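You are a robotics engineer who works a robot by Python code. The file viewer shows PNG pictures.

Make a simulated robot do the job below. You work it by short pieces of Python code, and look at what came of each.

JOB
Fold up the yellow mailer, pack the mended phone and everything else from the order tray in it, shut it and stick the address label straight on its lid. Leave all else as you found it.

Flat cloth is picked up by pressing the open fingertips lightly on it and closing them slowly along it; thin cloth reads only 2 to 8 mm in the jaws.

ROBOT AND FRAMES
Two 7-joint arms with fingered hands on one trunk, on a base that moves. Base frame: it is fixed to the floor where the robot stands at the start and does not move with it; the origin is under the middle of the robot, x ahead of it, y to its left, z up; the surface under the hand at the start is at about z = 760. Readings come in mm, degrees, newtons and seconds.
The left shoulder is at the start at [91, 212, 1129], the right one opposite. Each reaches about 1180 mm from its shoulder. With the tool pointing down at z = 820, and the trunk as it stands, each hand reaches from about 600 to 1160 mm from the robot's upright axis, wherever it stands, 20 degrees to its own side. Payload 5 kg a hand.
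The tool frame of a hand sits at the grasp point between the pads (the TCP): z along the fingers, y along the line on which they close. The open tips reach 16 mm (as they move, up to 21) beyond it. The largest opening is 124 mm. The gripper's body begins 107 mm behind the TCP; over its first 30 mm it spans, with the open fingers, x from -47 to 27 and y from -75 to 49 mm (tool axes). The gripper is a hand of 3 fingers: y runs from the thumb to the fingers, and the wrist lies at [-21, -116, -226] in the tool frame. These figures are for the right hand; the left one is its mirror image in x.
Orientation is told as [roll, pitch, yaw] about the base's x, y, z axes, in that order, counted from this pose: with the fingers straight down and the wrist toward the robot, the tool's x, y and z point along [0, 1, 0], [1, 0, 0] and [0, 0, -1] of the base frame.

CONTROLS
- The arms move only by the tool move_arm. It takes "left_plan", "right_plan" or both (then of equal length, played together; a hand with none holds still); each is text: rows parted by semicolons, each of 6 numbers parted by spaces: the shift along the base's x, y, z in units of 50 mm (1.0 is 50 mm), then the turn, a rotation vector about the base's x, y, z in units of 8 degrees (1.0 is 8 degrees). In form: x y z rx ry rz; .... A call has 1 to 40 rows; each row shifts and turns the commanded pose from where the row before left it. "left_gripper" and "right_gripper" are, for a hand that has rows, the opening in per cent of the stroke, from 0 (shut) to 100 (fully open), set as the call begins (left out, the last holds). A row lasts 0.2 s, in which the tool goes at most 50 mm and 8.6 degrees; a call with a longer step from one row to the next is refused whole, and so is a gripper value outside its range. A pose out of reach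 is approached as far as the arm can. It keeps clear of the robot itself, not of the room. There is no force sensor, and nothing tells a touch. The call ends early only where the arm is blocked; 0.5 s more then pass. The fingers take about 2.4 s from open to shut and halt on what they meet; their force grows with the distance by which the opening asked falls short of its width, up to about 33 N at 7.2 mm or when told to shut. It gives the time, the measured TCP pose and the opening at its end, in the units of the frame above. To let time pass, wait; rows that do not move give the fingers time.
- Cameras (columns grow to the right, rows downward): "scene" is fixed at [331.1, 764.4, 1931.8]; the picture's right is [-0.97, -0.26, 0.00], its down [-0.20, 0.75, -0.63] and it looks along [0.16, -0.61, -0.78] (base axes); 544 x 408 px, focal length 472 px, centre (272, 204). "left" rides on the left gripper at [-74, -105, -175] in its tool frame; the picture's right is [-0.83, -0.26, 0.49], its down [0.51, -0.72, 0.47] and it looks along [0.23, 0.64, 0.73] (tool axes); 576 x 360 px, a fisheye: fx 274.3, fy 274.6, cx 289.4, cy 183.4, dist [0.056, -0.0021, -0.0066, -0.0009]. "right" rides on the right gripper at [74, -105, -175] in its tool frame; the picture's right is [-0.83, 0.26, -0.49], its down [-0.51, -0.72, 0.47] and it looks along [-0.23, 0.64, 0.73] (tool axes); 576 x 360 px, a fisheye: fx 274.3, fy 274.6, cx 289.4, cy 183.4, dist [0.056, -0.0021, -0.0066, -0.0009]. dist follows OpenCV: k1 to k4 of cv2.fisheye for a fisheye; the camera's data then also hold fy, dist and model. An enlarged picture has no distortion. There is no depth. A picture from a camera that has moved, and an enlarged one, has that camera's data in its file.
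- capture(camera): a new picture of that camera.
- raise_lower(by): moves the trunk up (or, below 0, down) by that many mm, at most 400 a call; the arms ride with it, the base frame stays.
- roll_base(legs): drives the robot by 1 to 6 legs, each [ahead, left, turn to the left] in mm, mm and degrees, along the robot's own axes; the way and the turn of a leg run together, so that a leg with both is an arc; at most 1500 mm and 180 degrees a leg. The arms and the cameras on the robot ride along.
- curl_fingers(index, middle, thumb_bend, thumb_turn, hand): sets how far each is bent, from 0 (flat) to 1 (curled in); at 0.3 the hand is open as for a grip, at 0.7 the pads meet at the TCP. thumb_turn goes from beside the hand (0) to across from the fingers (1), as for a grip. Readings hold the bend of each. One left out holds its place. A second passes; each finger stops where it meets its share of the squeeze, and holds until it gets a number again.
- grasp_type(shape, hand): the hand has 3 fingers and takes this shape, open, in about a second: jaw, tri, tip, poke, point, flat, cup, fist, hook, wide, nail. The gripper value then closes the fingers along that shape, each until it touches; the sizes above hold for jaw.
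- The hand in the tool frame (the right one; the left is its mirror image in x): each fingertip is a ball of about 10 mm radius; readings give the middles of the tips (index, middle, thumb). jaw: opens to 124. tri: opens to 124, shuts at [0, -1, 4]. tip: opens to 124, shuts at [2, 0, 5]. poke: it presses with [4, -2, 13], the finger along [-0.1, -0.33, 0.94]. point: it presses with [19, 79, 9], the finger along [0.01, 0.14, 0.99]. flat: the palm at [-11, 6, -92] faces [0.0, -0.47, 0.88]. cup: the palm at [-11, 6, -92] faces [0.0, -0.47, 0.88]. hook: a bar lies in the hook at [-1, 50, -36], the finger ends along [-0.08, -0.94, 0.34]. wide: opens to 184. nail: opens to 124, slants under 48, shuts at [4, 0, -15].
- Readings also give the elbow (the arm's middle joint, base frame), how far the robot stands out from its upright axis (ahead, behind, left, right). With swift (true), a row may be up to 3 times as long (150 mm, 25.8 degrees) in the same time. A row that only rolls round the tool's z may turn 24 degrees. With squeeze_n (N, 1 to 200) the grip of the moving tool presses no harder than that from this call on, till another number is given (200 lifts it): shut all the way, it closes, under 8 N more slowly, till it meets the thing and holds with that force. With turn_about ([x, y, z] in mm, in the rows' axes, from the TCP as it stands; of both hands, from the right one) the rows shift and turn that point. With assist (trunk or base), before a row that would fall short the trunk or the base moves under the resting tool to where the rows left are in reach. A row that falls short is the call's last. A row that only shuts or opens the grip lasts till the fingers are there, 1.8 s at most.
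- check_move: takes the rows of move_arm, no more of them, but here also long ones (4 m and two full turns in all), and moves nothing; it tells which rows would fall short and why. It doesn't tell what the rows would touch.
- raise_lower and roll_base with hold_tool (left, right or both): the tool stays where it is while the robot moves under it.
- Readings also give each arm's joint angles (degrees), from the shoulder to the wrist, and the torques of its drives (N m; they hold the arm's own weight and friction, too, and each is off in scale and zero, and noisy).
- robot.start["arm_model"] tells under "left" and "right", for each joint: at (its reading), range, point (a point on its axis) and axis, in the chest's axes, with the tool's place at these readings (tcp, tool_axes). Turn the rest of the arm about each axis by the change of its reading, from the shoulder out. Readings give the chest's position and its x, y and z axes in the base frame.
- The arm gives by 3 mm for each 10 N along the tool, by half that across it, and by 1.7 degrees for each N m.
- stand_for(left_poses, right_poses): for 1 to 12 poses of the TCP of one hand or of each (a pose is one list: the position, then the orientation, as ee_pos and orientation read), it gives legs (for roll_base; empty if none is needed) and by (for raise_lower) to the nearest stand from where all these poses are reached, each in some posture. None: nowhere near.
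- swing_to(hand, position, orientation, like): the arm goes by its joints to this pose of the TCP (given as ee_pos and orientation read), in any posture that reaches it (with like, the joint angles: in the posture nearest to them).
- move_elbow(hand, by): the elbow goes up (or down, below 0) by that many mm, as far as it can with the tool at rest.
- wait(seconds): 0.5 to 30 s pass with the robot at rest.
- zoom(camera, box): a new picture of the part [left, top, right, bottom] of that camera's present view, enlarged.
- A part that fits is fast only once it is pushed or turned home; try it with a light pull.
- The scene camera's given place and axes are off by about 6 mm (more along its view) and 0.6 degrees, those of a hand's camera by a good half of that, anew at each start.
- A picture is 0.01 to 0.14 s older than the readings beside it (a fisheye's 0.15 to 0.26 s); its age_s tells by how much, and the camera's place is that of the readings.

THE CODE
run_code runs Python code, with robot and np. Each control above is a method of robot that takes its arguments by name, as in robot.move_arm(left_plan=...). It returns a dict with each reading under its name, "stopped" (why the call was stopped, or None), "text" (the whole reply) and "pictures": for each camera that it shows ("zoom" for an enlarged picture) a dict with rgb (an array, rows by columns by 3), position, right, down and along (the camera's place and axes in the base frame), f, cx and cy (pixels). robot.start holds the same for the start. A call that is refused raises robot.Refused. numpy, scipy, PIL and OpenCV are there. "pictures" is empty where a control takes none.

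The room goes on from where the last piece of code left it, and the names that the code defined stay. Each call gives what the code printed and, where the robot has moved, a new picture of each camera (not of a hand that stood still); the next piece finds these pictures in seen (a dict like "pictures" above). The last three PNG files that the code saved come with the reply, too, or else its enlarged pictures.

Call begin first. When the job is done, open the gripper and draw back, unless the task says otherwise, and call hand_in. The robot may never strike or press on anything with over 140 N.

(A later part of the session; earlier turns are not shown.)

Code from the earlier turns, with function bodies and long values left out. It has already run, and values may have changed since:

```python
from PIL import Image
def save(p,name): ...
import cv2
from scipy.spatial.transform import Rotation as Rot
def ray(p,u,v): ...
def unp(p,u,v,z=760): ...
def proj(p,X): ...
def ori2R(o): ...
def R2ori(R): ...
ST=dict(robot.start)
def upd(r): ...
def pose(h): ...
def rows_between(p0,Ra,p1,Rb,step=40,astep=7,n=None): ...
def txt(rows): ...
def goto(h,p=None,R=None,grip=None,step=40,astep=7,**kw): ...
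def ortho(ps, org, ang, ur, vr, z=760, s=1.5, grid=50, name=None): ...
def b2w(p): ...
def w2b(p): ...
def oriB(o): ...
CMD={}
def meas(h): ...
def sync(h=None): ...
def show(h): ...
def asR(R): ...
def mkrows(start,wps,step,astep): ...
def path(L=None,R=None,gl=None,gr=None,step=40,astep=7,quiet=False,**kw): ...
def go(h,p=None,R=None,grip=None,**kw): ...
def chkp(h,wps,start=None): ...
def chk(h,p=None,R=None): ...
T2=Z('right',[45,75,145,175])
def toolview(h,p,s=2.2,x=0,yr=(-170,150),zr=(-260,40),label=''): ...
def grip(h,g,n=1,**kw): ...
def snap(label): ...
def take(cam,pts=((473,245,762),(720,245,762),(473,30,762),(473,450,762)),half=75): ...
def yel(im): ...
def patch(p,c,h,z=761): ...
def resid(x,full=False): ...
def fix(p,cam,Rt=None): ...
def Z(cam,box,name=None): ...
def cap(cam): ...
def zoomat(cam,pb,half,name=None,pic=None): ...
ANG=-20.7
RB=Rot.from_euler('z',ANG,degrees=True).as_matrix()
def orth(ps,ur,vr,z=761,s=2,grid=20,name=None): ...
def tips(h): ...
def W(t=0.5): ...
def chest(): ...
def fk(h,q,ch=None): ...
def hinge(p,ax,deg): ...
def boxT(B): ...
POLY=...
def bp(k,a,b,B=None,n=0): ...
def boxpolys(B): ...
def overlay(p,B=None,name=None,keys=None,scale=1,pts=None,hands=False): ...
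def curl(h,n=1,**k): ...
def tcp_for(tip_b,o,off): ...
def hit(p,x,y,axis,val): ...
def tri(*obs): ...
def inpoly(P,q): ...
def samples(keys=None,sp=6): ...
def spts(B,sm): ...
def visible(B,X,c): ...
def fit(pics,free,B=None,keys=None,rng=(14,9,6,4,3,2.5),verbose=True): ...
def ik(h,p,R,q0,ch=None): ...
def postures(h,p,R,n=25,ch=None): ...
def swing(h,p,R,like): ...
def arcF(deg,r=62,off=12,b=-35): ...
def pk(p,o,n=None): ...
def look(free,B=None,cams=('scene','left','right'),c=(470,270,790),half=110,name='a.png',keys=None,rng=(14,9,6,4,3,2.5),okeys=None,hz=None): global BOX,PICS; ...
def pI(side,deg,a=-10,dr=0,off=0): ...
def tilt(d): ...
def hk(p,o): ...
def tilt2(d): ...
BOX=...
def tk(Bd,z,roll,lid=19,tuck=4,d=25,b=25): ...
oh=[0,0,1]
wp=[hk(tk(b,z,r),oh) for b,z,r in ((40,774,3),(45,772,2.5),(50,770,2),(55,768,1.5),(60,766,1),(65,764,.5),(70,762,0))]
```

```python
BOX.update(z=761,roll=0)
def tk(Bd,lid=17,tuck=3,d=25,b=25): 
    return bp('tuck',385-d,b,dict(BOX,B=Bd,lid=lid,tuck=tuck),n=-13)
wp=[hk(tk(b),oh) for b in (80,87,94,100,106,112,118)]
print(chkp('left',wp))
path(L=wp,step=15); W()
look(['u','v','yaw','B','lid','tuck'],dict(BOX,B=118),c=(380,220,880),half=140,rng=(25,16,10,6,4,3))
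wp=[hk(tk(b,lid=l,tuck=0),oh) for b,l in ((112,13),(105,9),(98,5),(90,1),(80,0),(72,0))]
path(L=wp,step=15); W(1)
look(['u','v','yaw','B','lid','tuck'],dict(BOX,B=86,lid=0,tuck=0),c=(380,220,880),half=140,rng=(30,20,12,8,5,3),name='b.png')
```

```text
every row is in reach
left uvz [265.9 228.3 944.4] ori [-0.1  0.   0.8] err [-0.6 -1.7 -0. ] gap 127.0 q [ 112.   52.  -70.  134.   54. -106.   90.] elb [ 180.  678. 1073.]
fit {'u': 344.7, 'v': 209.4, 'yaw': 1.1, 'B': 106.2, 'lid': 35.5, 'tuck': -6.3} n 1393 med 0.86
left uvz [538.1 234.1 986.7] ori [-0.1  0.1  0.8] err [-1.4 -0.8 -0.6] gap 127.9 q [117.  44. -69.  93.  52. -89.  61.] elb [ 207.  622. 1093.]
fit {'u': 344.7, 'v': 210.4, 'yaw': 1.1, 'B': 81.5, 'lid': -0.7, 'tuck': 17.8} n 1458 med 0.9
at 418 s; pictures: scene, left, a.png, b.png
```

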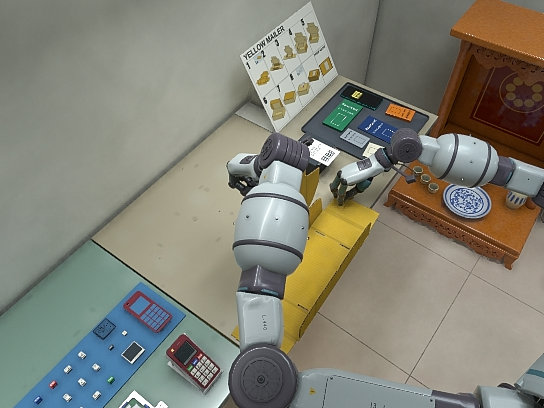

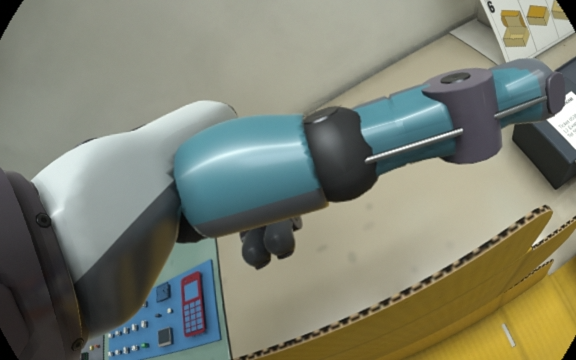

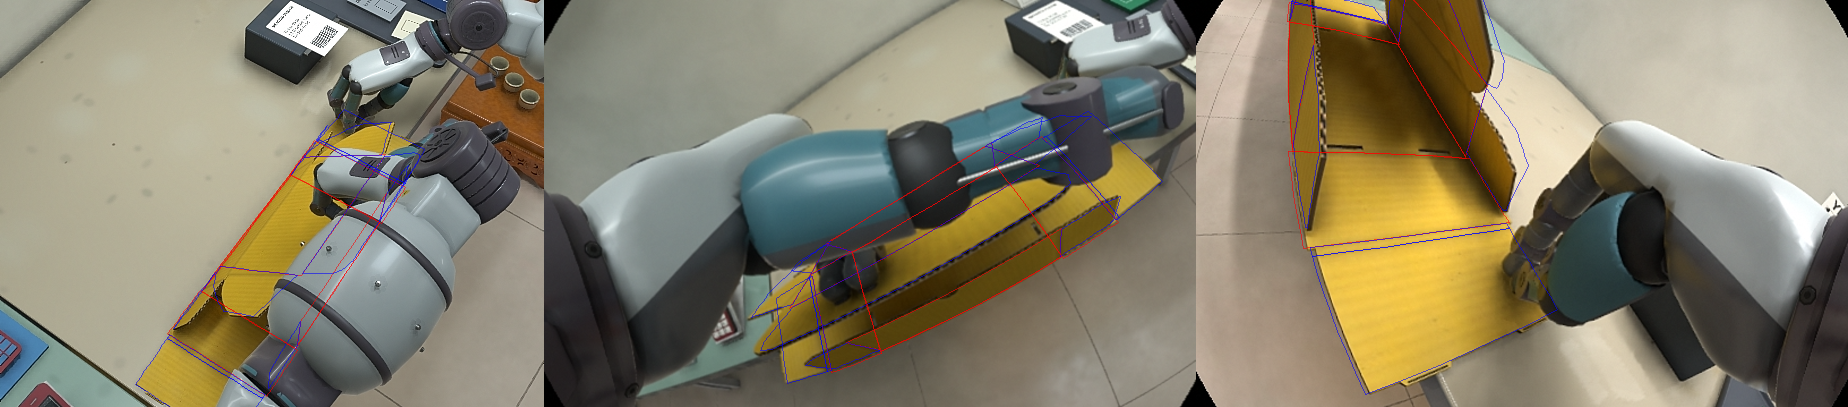

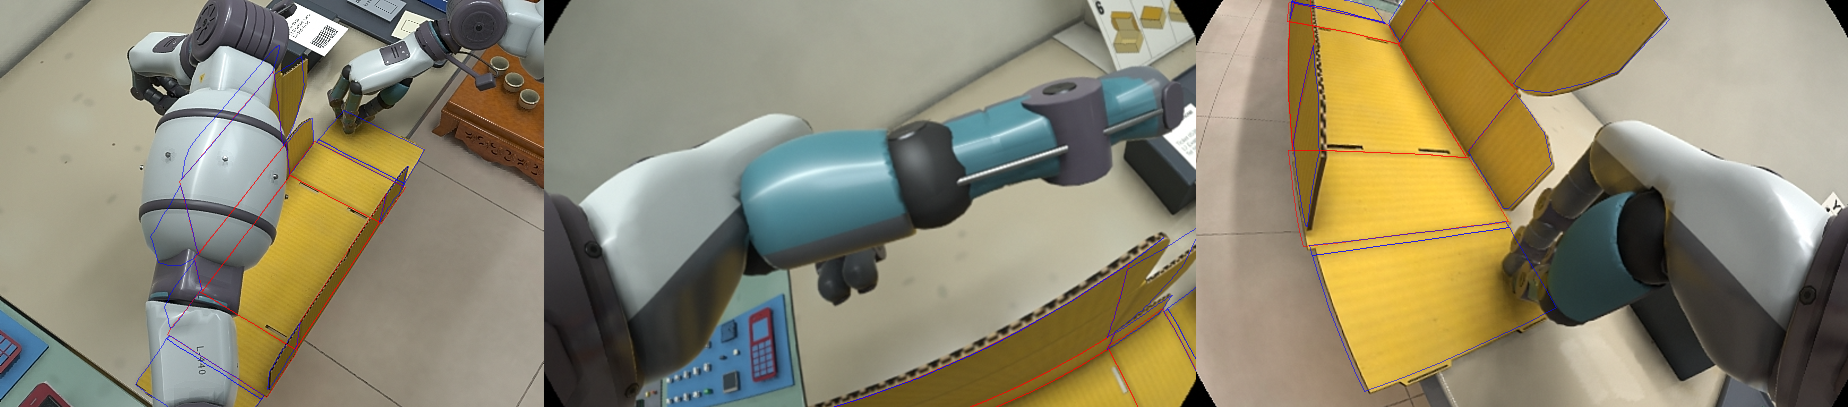

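```python
print(bp('tuck',385,27),tips('left'))
wp=[hk(tk(b,lid=l,tuck=t),oh) for b,l,t in ((80,0,0),(88,2,0),(95,6,1),(102,10,2),(109,14,3),(115,17,3),(120,17,3),(125,17,3))]
path(L=wp,step=15); W()
look(['u','v','yaw','B','lid','tuck'],dict(BOX,B=125,lid=17,tuck=3),c=(380,220,880),half=140,rng=(8,6,4,3))
wp=[hk(tk(b,lid=l,tuck=0),oh) for b,l in ((119,14),(112,11),(105,8),(98,4),(90,1),(80,0))]
path(L=wp,step=15); W(1)
look(['u','v','yaw','B','lid','tuck'],dict(BOX,B=89,lid=0,tuck=2),c=(380,220,880),half=140,rng=(20,12,8,5,3),name='b.png')
```

```text
[ 448.   239.5 1064.3] [[ 517.2  225.8 1027.7]
 [ 521.6  247.1 1022.4]
 [ 483.3  101.6 1087.1]]
left uvz [241.1 232.8 921.6] ori [-0.1  0.   0.8] err [ 0.2  2.9 -0. ] gap 128.0 q [ 110.   52.  -71.  138.   52. -106.   93.] elb [ 176.  684. 1057.]
fit {'u': 345.0, 'v': 210.1, 'yaw': 1.3, 'B': 125.4, 'lid': 15.8, 'tuck': 1.6} n 1483 med 0.72
left uvz [502.2 234.9 997.7] ori [-0.1  0.1  0.8] err [ 0.3 -0.2 -0.9] gap 127.9 q [116.  46. -68.  99.  53. -92.  64.] elb [ 204.  636. 1094.]
fit {'u': 344.9, 'v': 209.5, 'yaw': 1.2, 'B': 94.4, 'lid': -1.9, 'tuck': 1.0} n 1294 med 0.89
at 431 s; pictures: scene, left, a.png, b.png
```

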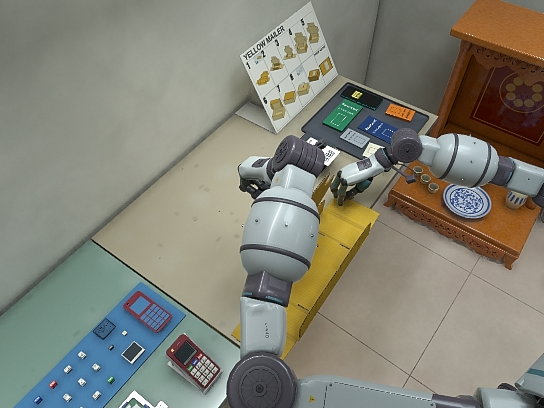

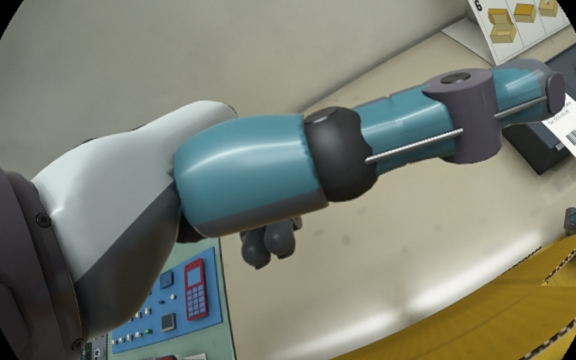

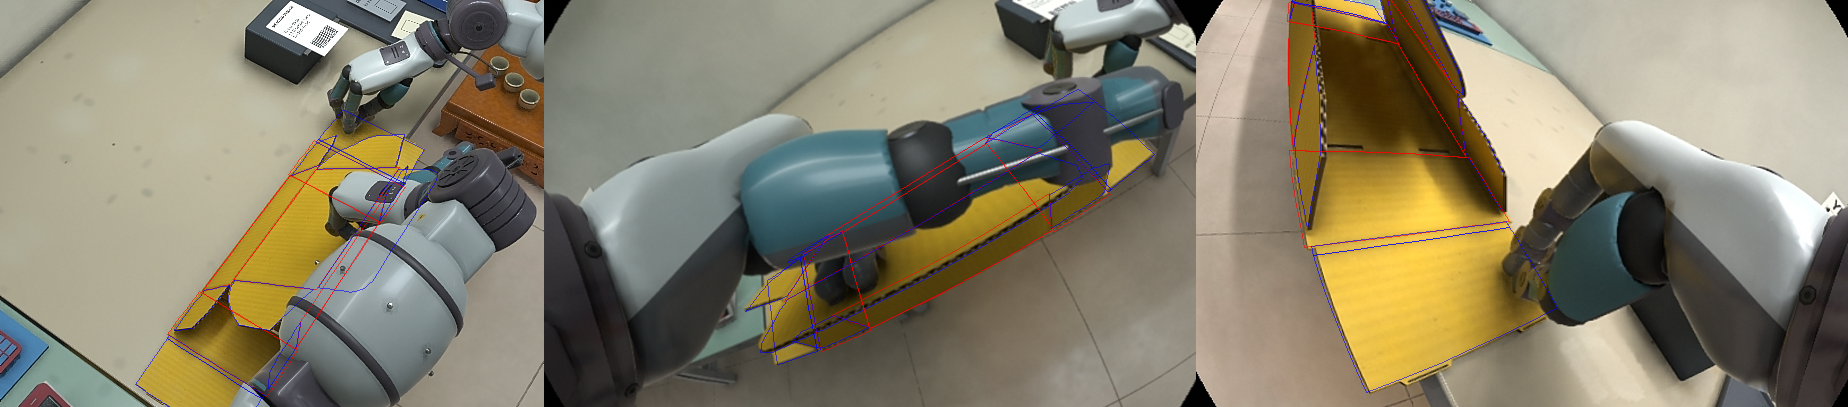

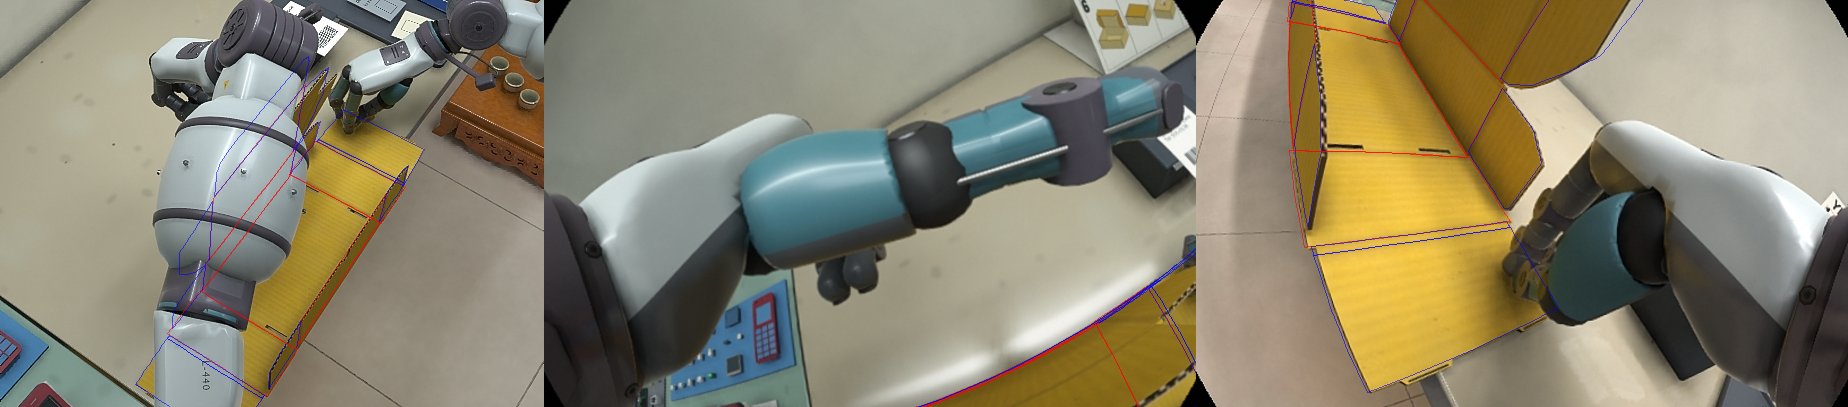

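```python
wp=[(CMD['left'][0]+[20,0,110],None),([470,480,1110],[0,0,-20]),([380,560,960],[0,0,-35])]
print(chkp('left',wp)); path(L=wp)
upd(robot.grasp_type(shape='jaw',hand='left')); grip('left',100,4)
look(['u','v','yaw','F','B','lid','tuck'],dict(BOX,B=94,lid=5,tuck=2),c=(380,220,880),half=140,rng=(25,16,12,8,5,3))
```

```text
every row is in reach
left uvz [381.9 559.3 958.5] ori [  0.1  -0.1 -34.8] err [ 1.9 -0.7 -1.5] gap 128.0 q [102.  92. -62. 112.  91. -59.   4.] elb [ -69.  887. 1137.]
fit {'u': 344.2, 'v': 209.4, 'yaw': 1.3, 'F': 78.6, 'B': 93.8, 'lid': 3.5, 'tuck': 12.7} n 2338 med 0.8
at 436 s; pictures: scene, left, a.png
```

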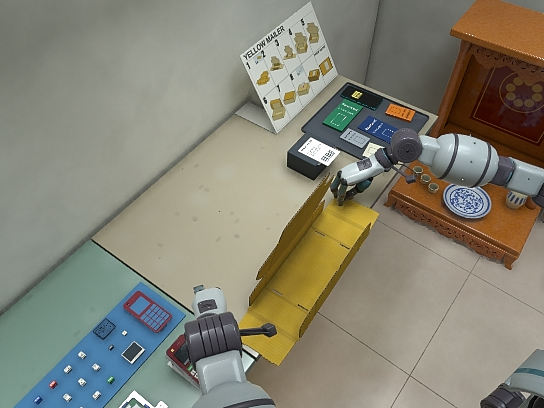

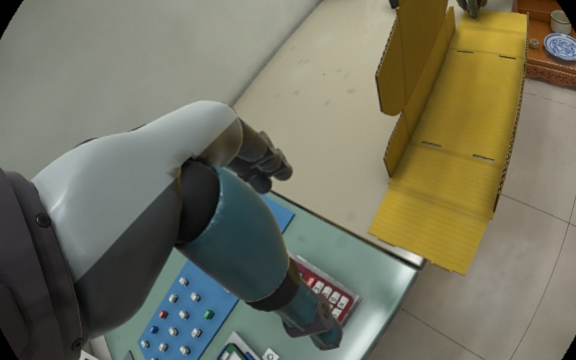

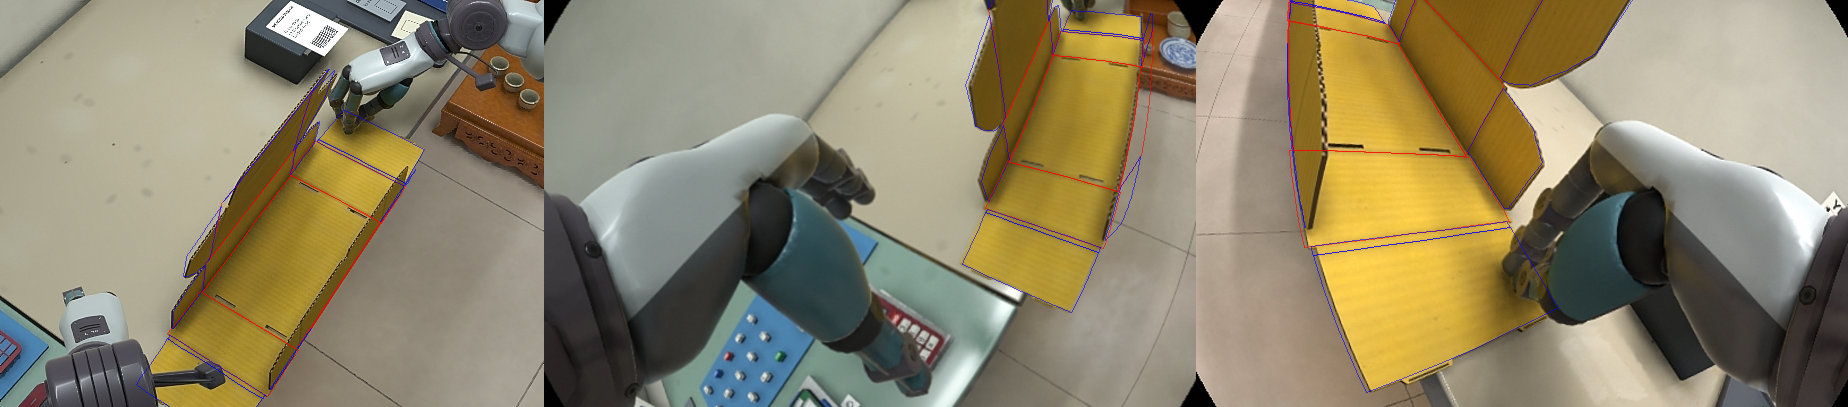

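```python
CHILD={'F':['F','eFL','eFR'],'B':['B','eBL','eBR'],'lid':['lid','wL','wR'],'tuck':['tuck']}
for n in 'LR':
    for k in('eF','eB','w','I'): CHILD[k+n]=[k+n]
    CHILD['S'+n]=['S'+n]; CHILD['t'+n]=['I'+n]
def edgemap(p):
    if 'E' in p: return p['E']
    f=p['rgb'].astype(np.float32); y=cv2.GaussianBlur(yel(cv2.GaussianBlur(f,(0,0),0.7)),(0,0),0.7); g=cv2.GaussianBlur(np.log(f[...,:2].mean(2)+20),(0,0),0.9)
    near=cv2.dilate(y,np.ones((7,7)))>0.55
    J=[0,0,0]
    for im,w in((y,1.0),(g,1.5)):
        gx=cv2.Sobel(im,cv2.CV_32F,1,0)/8*w; gy=cv2.Sobel(im,cv2.CV_32F,0,1)/8*w
        J=[J[0]+gx*gx,J[1]+gx*gy,J[2]+gy*gy]
    p['E']=[cv2.GaussianBlur(j*near,(0,0),1.0) for j in J]; return p['E']
def score(pics,B,keys):
    s_=samples(keys,4); sm=(np.array([a[0] for a in s_]),np.array([a[1] for a in s_]),np.array([a[2] for a in s_]))
    X,D=spts(B,sm); tot=0
    for p in pics:
        c=w2b(p['position']); uv=proj(p,X@RB.T); t=proj(p,(X+D)@RB.T)-uv; tl=np.linalg.norm(t,axis=1); n=np.stack([-t[:,1],t[:,0]],1)/tl[:,None]
        J=edgemap(p); q=(uv-.5).astype(np.float32)[None]
        a,b,c_=[cv2.remap(j,q[...,0],q[...,1],cv2.INTER_LINEAR)[0] for j in J]
        e=np.sqrt(np.maximum(a*n[:,0]**2+2*b*n[:,0]*n[:,1]+c_*n[:,1]**2,0))
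        sc=p['f']/np.linalg.norm(X-c,axis=1)
        tot+=(np.minimum(e,0.12)*visible(B,X,c)*np.minimum(tl/sc,1)).sum()
    return tot/len(X)*100
def scan(k,lo,hi,st=1.0,pics=None,keys=None,setit=True):
    pics=pics or PICS; xs=np.arange(lo,hi+1e-6,st); ys=np.array([score(pics,dict(BOX,**{k:x}),keys or CHILD.get(k)) for x in xs])
    pk_=[i for i in range(len(xs)) if (i==0 or ys[i]>=ys[i-1]) and (i==len(xs)-1 or ys[i]>=ys[i+1])]; pk_.sort(key=lambda i:-ys[i])
    print(k,[(round(float(xs[i]),1),round(float(ys[i]),1)) for i in pk_[:3]])
    if setit: BOX[k]=float(xs[pk_[0]])
def sheet(name='a.png',keys=None,hands=False,pics=None,h=408):
    Image.fromarray(np.hstack([overlay(p,scale=h/p['rgb'].shape[0],keys=keys,hands=hands)[:h-1] for p in (pics or PICS)])).save(name)
PICS=[zoomat('scene',(380,220,880),110),zoomat('left',(350,300,850),100),zoomat('right',(350,150,800),130)]
scan('F',80,100); scan('B',85,102); scan('lid',-8,18); scan('tuck',-10,20)
sheet(h=520)
```

```text
F [(92.0, 25.4), (80.0, 19.5)]
B [(93.0, 18.4), (100.0, 12.6)]
lid [(7.0, 10.3), (16.0, 8.3)]
tuck [(4.0, 8.5), (12.0, 4.5), (20.0, 4.4)]
at 436 s; pictures: a.png
```

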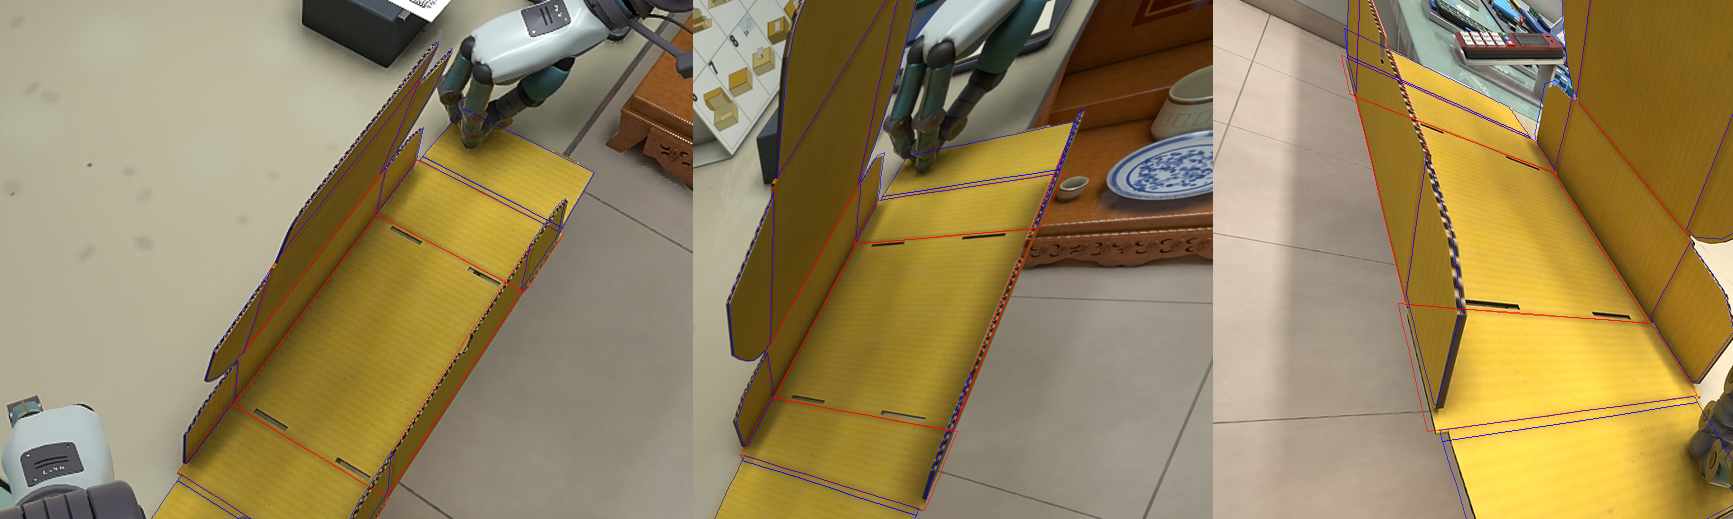

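```python
grip('left',0,6); print(ST['left_fingertips'])
JC=np.array([0,0,4.])
def jc(p,o): return (tcp_for(p,o,JC),o)
def tf(Bd,lid,tuck,n=15,d=28,b=-10): return bp('tuck',385-d,b,dict(BOX,B=Bd,lid=lid,tuck=tuck),n=n)
oj=[0,-35,-15]
pre=[jc([270,420,1040],[0,-20,-30]),jc(tf(93,7,4,n=60),oj)]
wp=[jc(tf(b,l,t),oj) for b,l,t in ((93,7,4),(87,3,3),(81,-1,2),(76,-5,1),(72,-8,0))]
print(chkp('left',pre+wp))
path(L=pre); path(L=wp,step=15); W()
PICS=[zoomat('scene',(400,220,880),110),cap('left'),cap('right')]
BOX.update(B=72,lid=-8,tuck=0); scan('B',60,85); scan('lid',-25,8); scan('tuck',-15,10); sheet()
path(L=wp[::-1][1:]+[jc(tf(93,7,4,n=50),oj)],step=15); W(1)
PICS=[zoomat('scene',(400,220,880),110),cap('left'),cap('right')]
BOX.update(B=89,lid=0,tuck=0); scan('B',80,98); scan('lid',-12,12); scan('tuck',-10,10); sheet('b.png')
```

```text
[[-7.5, 6.1, 4.7], [14.8, 6.1, 4.8], [0.0, -23.2, 4.4]]
left hand would fall short: row 7, 9 (row 7: joint 4 at its end (1 is at the shoulder); short by 9.0 mm and 1.0 degrees; another posture of the arm reaches the last pose; with assist the robot looks for a place from which the rows are in reach)
clock: 444.5
left hand out of reach, approached as far as the arm can: row 8 (row 8: joint 4 at its end (1 is at the shoulder); short by 29.0 mm and 3.0 degrees)
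left joints allow a turn about the tool's z of: [240.0, 0.0]
wanted left [ 320.3  199.5 1025. ]
left uvz [ 291.2  338.7 1039.3] ori [  0.7 -25.6 -24.8] err [0. 0. 0.] gap 0.2 q [110.  84. -64. 144.  46. -63.  63.] elb [  -7.  861. 1122.]
left uvz [ 518.3  201.4 1023.1] ori [ -0.4 -34.7 -15. ] err [-0.4 -2.5 -2.7] gap 0.2 q [109.  53. -68. 114.  21. -67.  68.] elb [ 172.  689. 1050.]
B [(65.0, 9.9), (62.0, 9.8)]
lid [(0.0, 9.8)]
tuck [(6.0, 10.6)]
left uvz [ 326.4  197.5 1026.1] ori [ -0.4 -34.8 -15. ] err [-3.5 -2.2 -1.3] gap 0.2 q [107.  56. -68. 140.  19. -89.  77.] elb [ 155.  707. 1052.]
B [(80.0, 14.3), (98.0, 10.6)]
lid [(-8.0, 11.9)]
tuck [(6.0, 10.5), (9.0, 10.5)]
at 455 s; pictures: scene, left, a.png, b.png
```

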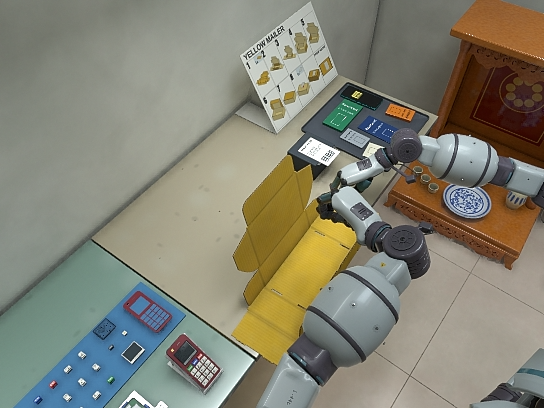

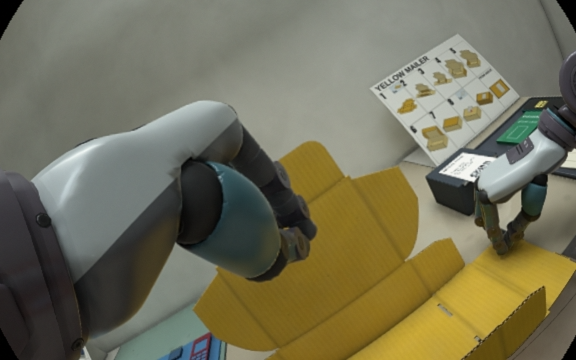

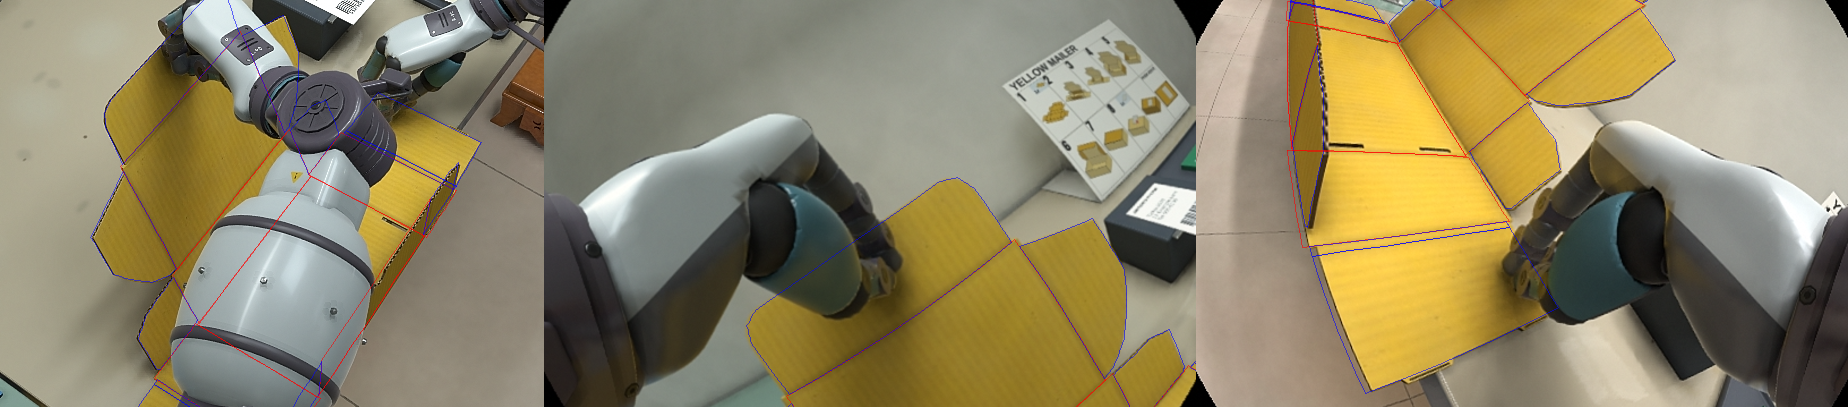

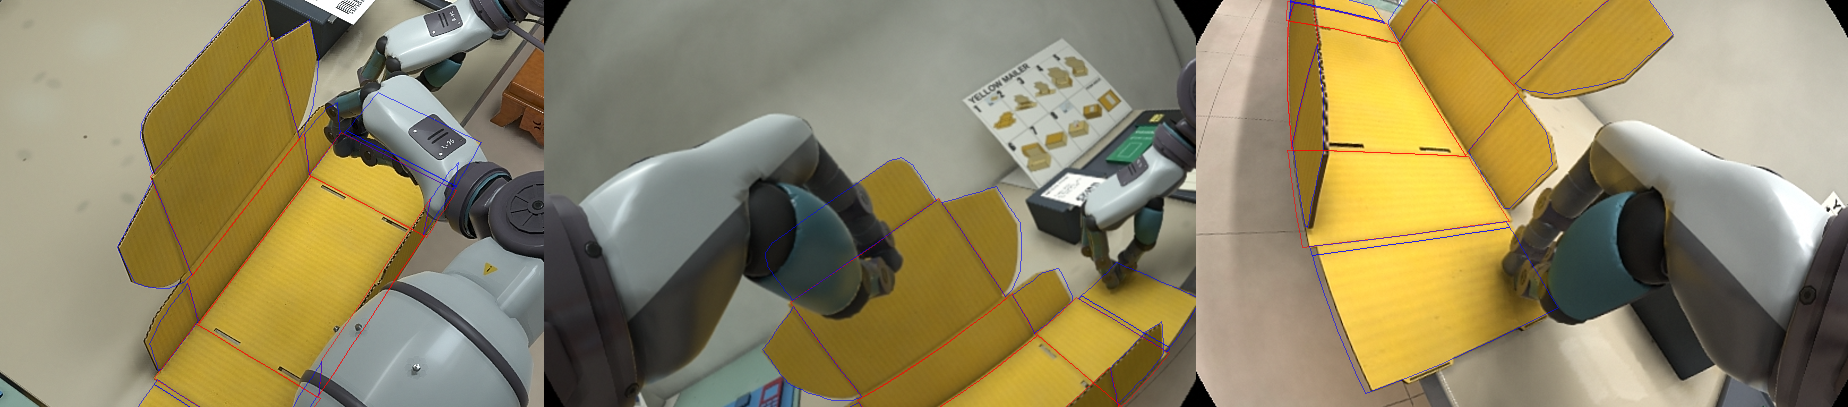

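```python
def remeasure(pics,**rg):
    global PICS
    PICS=pics
    for k,(lo,hi) in rg.items(): scan(k,lo,hi)
BOX.update(lid=0,tuck=2); scan('B',68,84); scan('lid',-10,10); scan('tuck',-10,10)
go('left',[380,230,1130],[0,-10,-10],grip=100); grip('left',100,5); print(ST['left_fingertips'])
FO=np.array(ST['left_fingertips'][:2]).mean(0); oj=[0,0,1]
def fo(p,o=None): return (tcp_for(p,o or oj,FO),o or oj)
def tb(Bd,lid,tuck,n=-12,d=25,b=10): return bp('tuck',385-d,b,dict(BOX,B=Bd,lid=lid,tuck=tuck),n=n)
p0=tb(BOX['B'],BOX['lid'],BOX['tuck'],n=-40); print(p0)
path(L=[fo(p0+[0,0,80]),fo(p0)],step=25)
path(L=[fo(tb(82,0,2)),fo(tb(90,2,2))],step=10); W()
BOX.update(lid=2); remeasure([zoomat('scene',(400,220,880),110),cap('left'),cap('right')],B=(78,98),lid=(-10,12),tuck=(-8,10))
path(L=[fo(tb(90,2,2,n=-45))],step=10); W(1)
remeasure([zoomat('scene',(400,220,880),110),cap('left'),cap('right')],B=(78,98),lid=(-10,12),tuck=(-8,10)); sheet()
```

```text
B [(75.0, 18.1)]
lid [(0.0, 14.0)]
tuck [(2.0, 10.6), (6.0, 10.5)]
left uvz [ 375.8  228.5 1127.8] ori [-0.2 -9.5 -9.7] err [-4.2 -1.5 -2.2] gap 116.1 q [ 122.   50.  -59.  119.   57. -100.   64.] elb [ 187.  668. 1131.]
[[-7.7, 71.3, 3.8], [16.0, 72.4, 4.7], [0.1, -70.8, 1.7]]
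[ 532.3  223.6 1024.8]
left uvz [ 457.5  216.3 1027.7] ori [-0.1  0.   1.2] err [-3.1 -1.9 -1.3] gap 116.1 q [116.  44. -64. 104.  53. -99.  67.] elb [ 205.  624. 1096.]
left uvz [ 350.4  215.7 1046.7] ori [-0.1  0.   1.3] err [-3.1 -0.1 -1.2] gap 116.1 q [ 122.   48.  -68.  119.   60. -105.   79.] elb [ 200.  651. 1128.]
B [(90.0, 11.7)]
lid [(4.0, 7.0), (-1.0, 5.8), (10.0, 4.3)]
tuck [(4.0, 8.1)]
left uvz [ 383.3  216.  1050.8] ori [-0.1  0.1  1.2] err [-3.1 -0.5  0.6] gap 116.1 q [ 122.   48.  -68.  114.   59. -103.   76.] elb [ 199.  647. 1128.]
B [(89.0, 11.2), (98.0, 7.7)]
lid [(4.0, 7.0), (-2.0, 5.7)]
tuck [(3.0, 8.9), (-8.0, 3.3)]
at 467 s; pictures: scene, left, a.png
```

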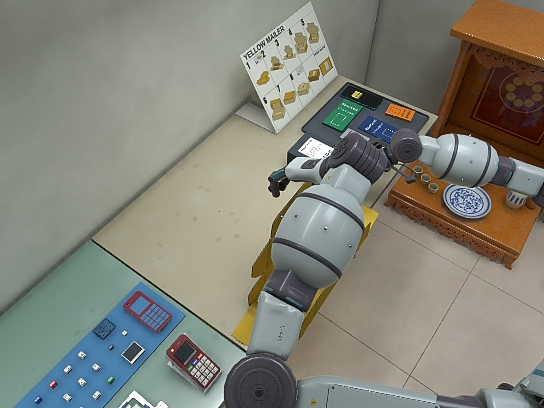

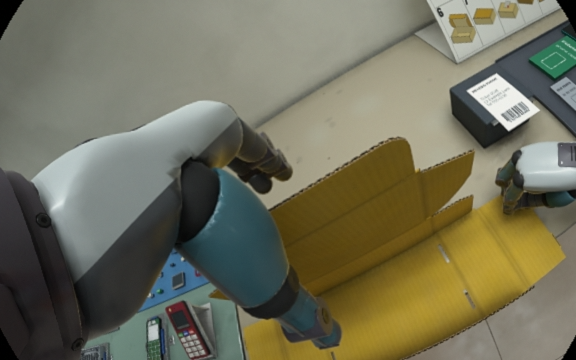

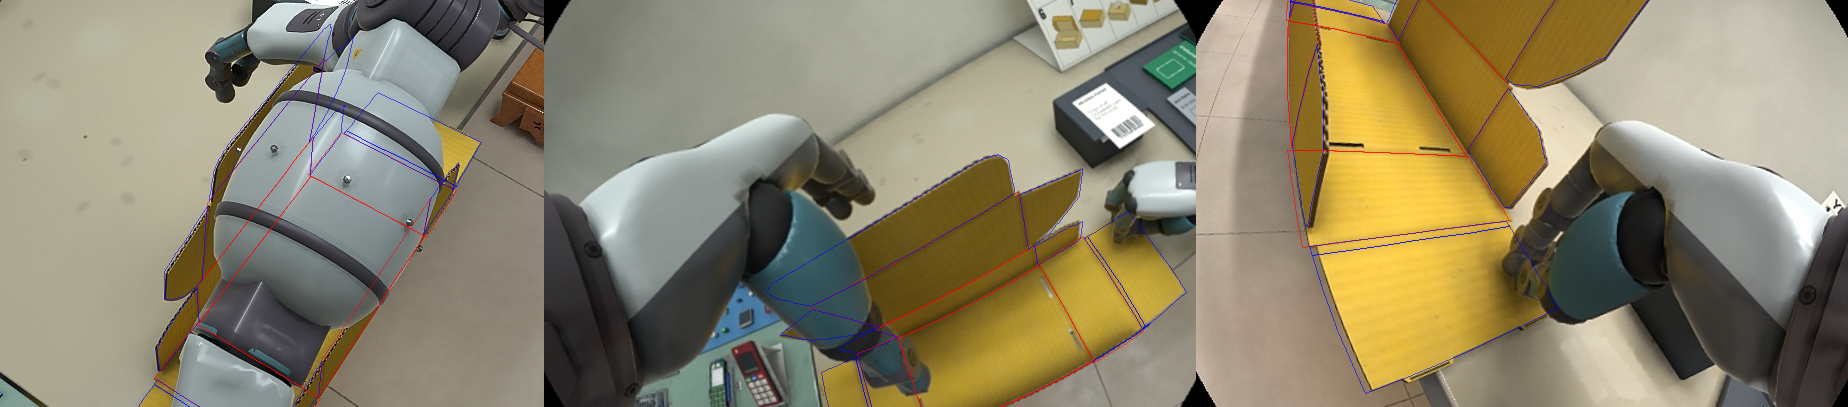

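```python
path(L=[(CMD['left'][0]+[-10,0,80],None),([380,480,1110],[0,0,-20]),([330,520,980],[0,0,-35])])
pA=zoomat('scene',(570,-140,790),48); pB=zoomat('scene',(440,610,790),48); pC=zoomat('right',(570,-140,790),80)
Image.fromarray(np.hstack([pA['rgb'],pB['rgb'],cv2.resize(pC['rgb'],(408,408))])).save('a.png')
```

```text
left uvz [327.2 517.6 975.7] ori [ -0.1   0.2 -34.9] err [-2.8 -2.4 -4.3] gap 116.1 q [113.  94. -69. 122.  88. -62.  13.] elb [ -80.  888. 1137.]
at 473 s; pictures: scene, left, a.png
```

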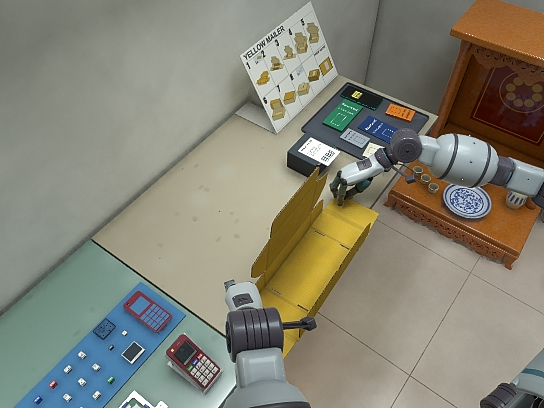

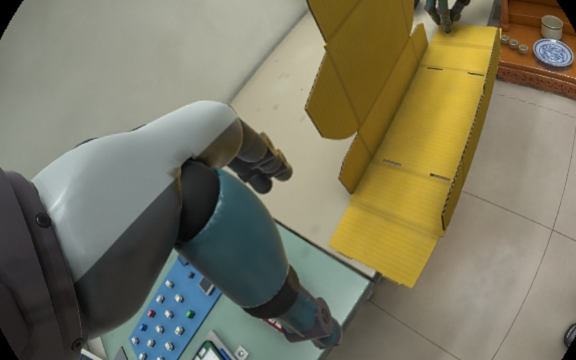

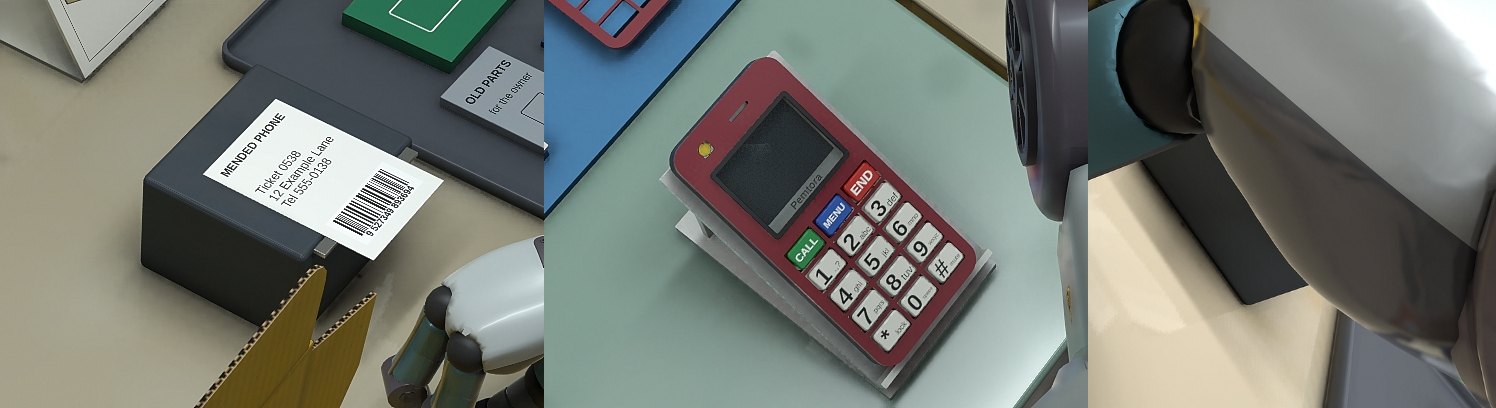

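```python
b0=hit(pA,141,264,2,760); print('printer back-left foot',b0,'top',hit(pA,144,176,1,b0[1]))
hz=hit(pA,144,176,1,b0[1])[2]
print('top corners',hit(pA,305,262,2,hz),hit(pA,256,66,2,hz),hit(pA,411,139,2,hz))
T2f=fix(T2,'right',ori2R([0.2,-15.2,-49.4]))
for a,b in (((203,172),(287,208)),((277,99),(477,266)),((443,181),(442,404)),((372,261),(207,352))): print('label',*tri((pA,*a),(T2f,*b)))
f0=hit(pB,676-544,228,2,760); print('stand back',f0, hit(pB,660-544,176,1,f0[1]), hit(pB,893-544,400,2,760),hit(pB,995-544,265,2,760))
OBST={'table':([318,-640,700],[945,1500,760]),'printer':([490,-205,760],[628,-80,830]),'stand':([368,574,760],[500,652,850]),'tray':([335,-600,760],[690,-245,790]),'card':([740,-620,760],[945,-190,1060]),'mat':([545,522,760],[716,1000,778])}
JO=dict(t=[(2,-53,-63),(1,-68,-23),(0,-72,2)],i=[(9,54,-45),(9,65,-14),(9,71,4)],m=[(-16,77,-50),(-16,78,-14),(-16,72,5)])
JS=dict(t=[(2,-35,-58),(1,-19,-21),(0,-8,3)],i=[(9,25,-42),(9,13,-12),(8,7,4)],m=[(-16,40,-36),(-16,18,-12),(-16,7,4)])
PO=dict(t=[(8,-55,-65),(8,-27,-33),(8,-4,-50)],i=[(6,18,-43),(5,8,-13),(4.7,0.4,4.2)],m=[(-15,39,-36),(-14,4,-37),(-13,-4,-56)])
def handmodel(h,shape):
    if isinstance(shape,dict): F=shape
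    elif shape=='poke': F=PO
    else: f=shape/100; F={k:np.array(JO[k])*f+np.array(JS[k])*(1-f) for k in JO}
    S_=[('palm',(-8,-55,-150),29),('palm',(-8,-25,-135),26),('palm',(-8,10,-120),25),('palm',(9,42,-104),16),('palm',(-17,46,-104),16),('ring',(-15,-72,-168),37),('wrist',(-21,-116,-226),52),('cam',(74,-105,-175),22),('cam',(40,-110,-195),14)]
    for k,base,rs in(('t',(5,-33,-112),(22,15,13,10)),('i',(9,40,-102),(13,13,12.5,10)),('m',(-17,46,-102),(13,13,12.5,10))):
        P=[np.array(base,float)]+[np.array(x,float) for x in F[k]]
        for j in range(3):
            for f in(0,1/3,2/3): S_.append((k+str(j),P[j]+(P[j+1]-P[j])*f,(rs[j] if f==0 else (rs[j]*(1-f)+rs[j+1]*f if (k,j)==('t',0) else 11))))
        S_.append((k+'tip',P[3],10.5))
    P=np.array([s[1] for s in S_],float)
    if h=='left': P[:,0]*=-1
    return [s[0] for s in S_],P,np.array([s[2] for s in S_])
def dpoly(X,T,P):
    Ti=np.linalg.inv(T); x=X@Ti[:3,:3].T+Ti[:3,3]; P=np.array(P,float); d=np.full(len(X),1e9)
    for i in range(len(P)):
        a,b=P[i],P[(i+1)%len(P)]; t=np.clip((x[:,:2]-a)@(b-a)/((b-a)@(b-a)),0,1); d=np.minimum(d,np.linalg.norm(x[:,:2]-a-t[:,None]*(b-a),axis=1))
    d[inpoly(P,x[:,:2])]=0; return np.hypot(d,x[:,2])-1.4
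def spheres(h,shape,p,R):
    N,P,r=handmodel(h,shape); return N,np.array(p)+P@asR(R).T,r
def clear(h,shape,wps,Bs=None,other=None,lim=12,start=None,pr=True):
    out={}; cur=start or CMD[h]; Bs=Bs or [BOX]*len(wps); Bp=Bs[0]
    for w,B in zip(wps,Bs):
        _,ps=mkrows(cur,[w[:2]],10,6); cur=ps[-1]
        for i,(p,R) in enumerate(ps):
            f=(i+1)/len(ps); T=boxT({k:Bp.get(k,0)*(1-f)+B[k]*f for k in B}); N,X,r=spheres(h,shape,p,R); D={}
            for k in POLY: D[k]=dpoly(X,T[k],POLY[k])-r
            for k,(lo,hi) in OBST.items(): D[k]=np.linalg.norm(np.maximum(np.maximum(np.array(lo)-X,X-np.array(hi)),0),axis=1)-r
            if other:
                oh_='left' if h=='right' else 'right'; _,X2,r2=spheres(oh_,other[0],*(other[1] if len(other)>1 else CMD[oh_])); D['OTHER']=(np.linalg.norm(X[:,None]-X2[None],axis=2)-r[:,None]-r2[None]).min(1)
            for k,d in D.items():
                j=d.argmin()
                if d[j]<lim and (k not in out or d[j]<out[k][0]): out[k]=(round(float(d[j]),1),N[j],wps.index(w) if False else [id(x) for x in wps].index(id(w)))
        Bp=B
    if pr: print('clear',h,out)
    return out
```

```text
printer back-left foot [624.5 -78.3 760. ] top [624.6 -78.3 834. ]
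top corners [513.8 -74.2 834. ] [ 621.  -192.1  834. ] [ 514.6 -191.9  834. ]
label [595.3 -96.2 835.1] [3.1 3.1]
label [ 593.2 -171.6  835.2] [2.4 2.4]
label [ 480.5 -170.1  835.4] [1.6 1.6]
label [481.7 -93.9 835. ] [1.7 1.7]
stand back [494.7 647.6 760. ] [485.6 647.6 836.1] [369.3 648.9 760. ] [369.6 579.6 760. ]
at 473 s; pictures: none, as the robot has not moved
```

```python
OBST['printer']=([506,-194,760],[626,-74,836]); OBST['label']=([479,-173,832],[596,-93,838])
g=bp('F',-78-56,40); o=[0,0,BOX['yaw']]
wp=[(g+[0,60,130],[0,0,-10]),(g+[0,0,70],o),(g,o)]
clear('left',40,wp); print(chkp('left',wp+[(g+[5,-80,0],o)]))
path(L=wp,gl=40,step=25); grip('left',0,6,squeeze_n=20); print(ST['left_finger_gap'])
go('right',CMD['right'][0]+[0,0,15],step=8); go('right',[370,-100,920],[0,-15,45])
go('left',g+[6,-80,1],[0,0,0],step=8); W()
look(['u','v','yaw'],dict(BOX,u=BOX['u']+6,v=BOX['v']-80),c=(380,130,850),half=130,rng=(20,12,8,5,3),keys=['floor','SL','SR','IL','IR','B'])
```

```text
clear left {}
every row is in reach
left uvz [264.3 246.3 814.1] ori [-0.1  0.4  1.3] err [-3.  -1.4 -2.9] gap 49.8 q [107.  56. -84. 134.  41. -94.  95.] elb [ 157.  705. 1040.]
0.2
right uvz [399.6 -50.1 787.2] ori [  0.1 -15.3  44.7] err [ 2.6 -2.1  0.2] gap 0.2 q [ 89.  38. -54.  90.  84. -52. -27.] elb [-124. -327.  914.]
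right uvz [370.8 -97.3 918.9] ori [  0.1 -15.3  44.7] err [ 0.8  2.7 -1.1] gap 0.2 q [ 95.  44. -50.  94.  90. -61. -24.] elb [-136. -364.  969.]
left uvz [268.3 166.7 817. ] ori [-0.2  0.4  0.2] err [-5. -1. -1.] gap 0.2 q [109.  45. -84. 129.  42. -98.  97.] elb [ 200.  628. 1030.]
fit {'u': 344.2, 'v': 132.0, 'yaw': 1.2} n 975 med 0.67
at 489 s; pictures: scene, right, left, a.png
```

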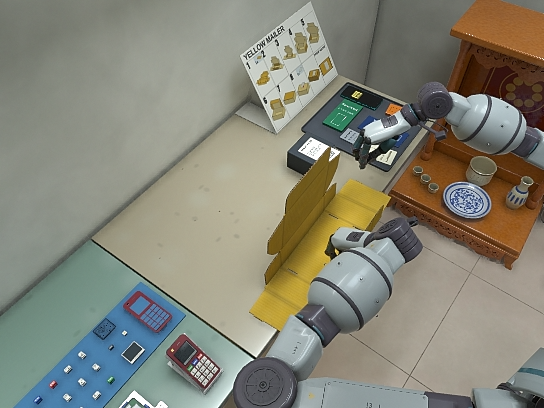

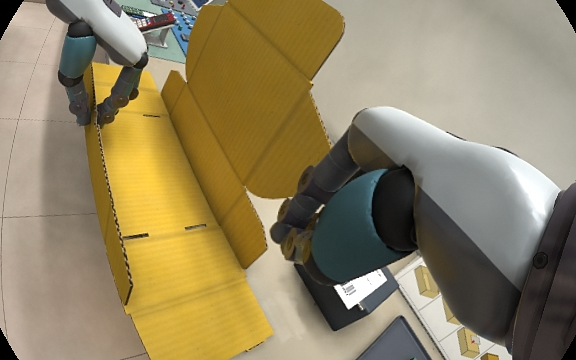

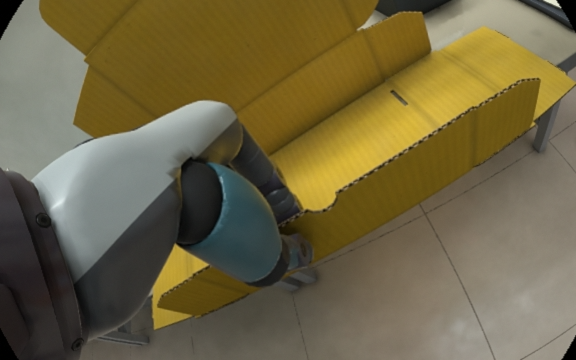

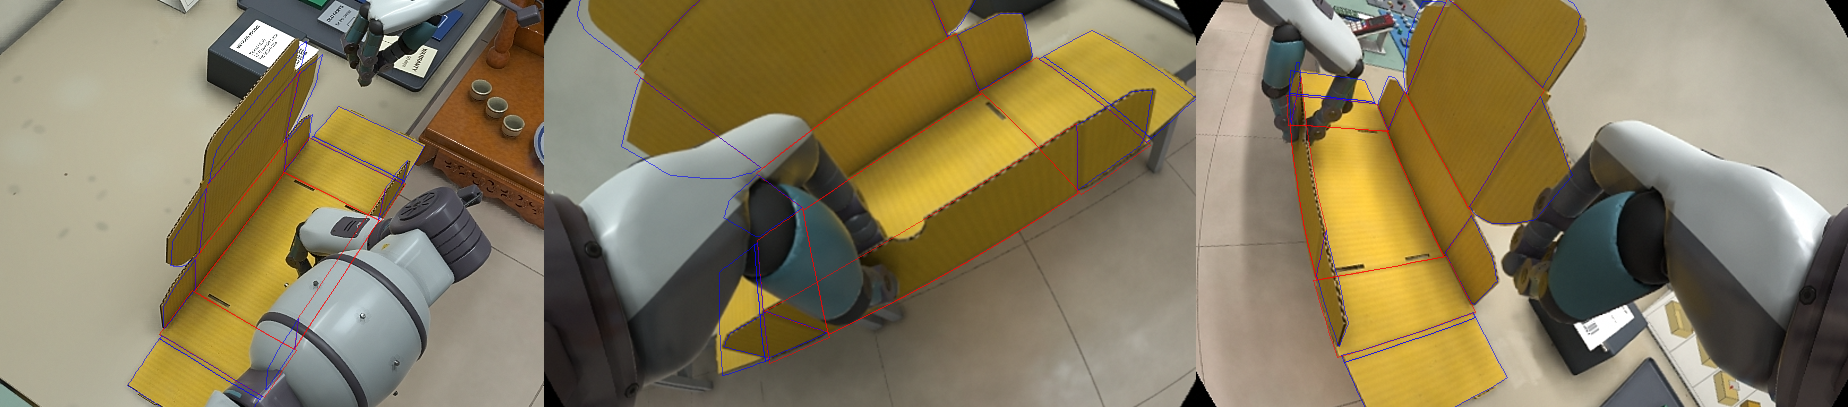

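```python
def base():
    x,y,hd=ST['robot x, y, heading']; p=w2b([x,y,0]); return np.array([p[0],p[1],hd-ANG])
def drive(u,v,hd,**kw):
    b=base(); d=Rot.from_euler('z',-b[2],degrees=True).apply([u-b[0],v-b[1],0]); legs=[]
    if np.hypot(d[0],d[1])>3: legs.append([float(d[0]),float(d[1]),0])
    if abs(hd-b[2])>0.7: legs.append([0,0,float(hd-b[2])])
    r=upd(robot.roll_base(legs=legs,**kw)); W(); sync(); print('base',base()); show('left'); show('right')
grip('left',35,4,squeeze_n=200); go('left',CMD['left'][0]+[0,0,80],step=20)
path(L=[([260,380,960],[0,0,-25])],R=[([300,-130,960],[0,-5,30])])
drive(-385,135,0,hold_tool='both')
look(['u','v','yaw'],c=(380,130,850),half=130,rng=(6,4,3),keys=['floor','SL','SR','IL','IR'],name=None)
scan('F',82,98); scan('B',80,96); scan('lid',-8,10); scan('tuck',-8,10); sheet()
```

```text
left uvz [268.  164.3 897.1] ori [-0.1  0.3  0. ] err [-5.3 -3.4 -0.9] gap 42.2 q [ 114.   45.  -80.  130.   50. -102.   95.] elb [ 207.  622. 1069.]
left uvz [254.5 381.8 960.1] ori [ -0.3   0.4 -25. ] err [-5.5  1.8  0.1] gap 42.2 q [113.  83. -70. 138.  69. -73.  50.] elb [  -2.  862. 1122.]
right uvz [ 299.6 -128.1  961.2] ori [-0.1 -5.  29.7] err [-0.4  1.9  1.2] gap 0.2 q [100.  52. -53. 107.  80. -69.   2.] elb [-178. -398. 1019.]
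base [-382.1  138.2    0.2]
left uvz [254.9 382.8 961. ] ori [ -0.4   0.1 -24.6] err [0. 0. 0.] gap 42.2 q [118.  72. -74. 128.  75. -67.  34.] elb [-114.  794. 1115.]
right uvz [ 301.2 -126.6  960.8] ori [ 0.  -5.1 30.4] err [0. 0. 0.] gap 0.2 q [ 95.  69. -49. 122.  75. -67.  20.] elb [-108. -511. 1050.]
fit {'u': 344.8, 'v': 132.3, 'yaw': 0.9} n 921 med 0.81
F [(91.0, 22.5), (82.0, 14.6)]
B [(88.0, 19.2)]
lid [(3.0, 13.1), (-4.0, 10.0)]
tuck [(2.0, 11.0)]
at 502 s; pictures: scene, right, left, a.png
```

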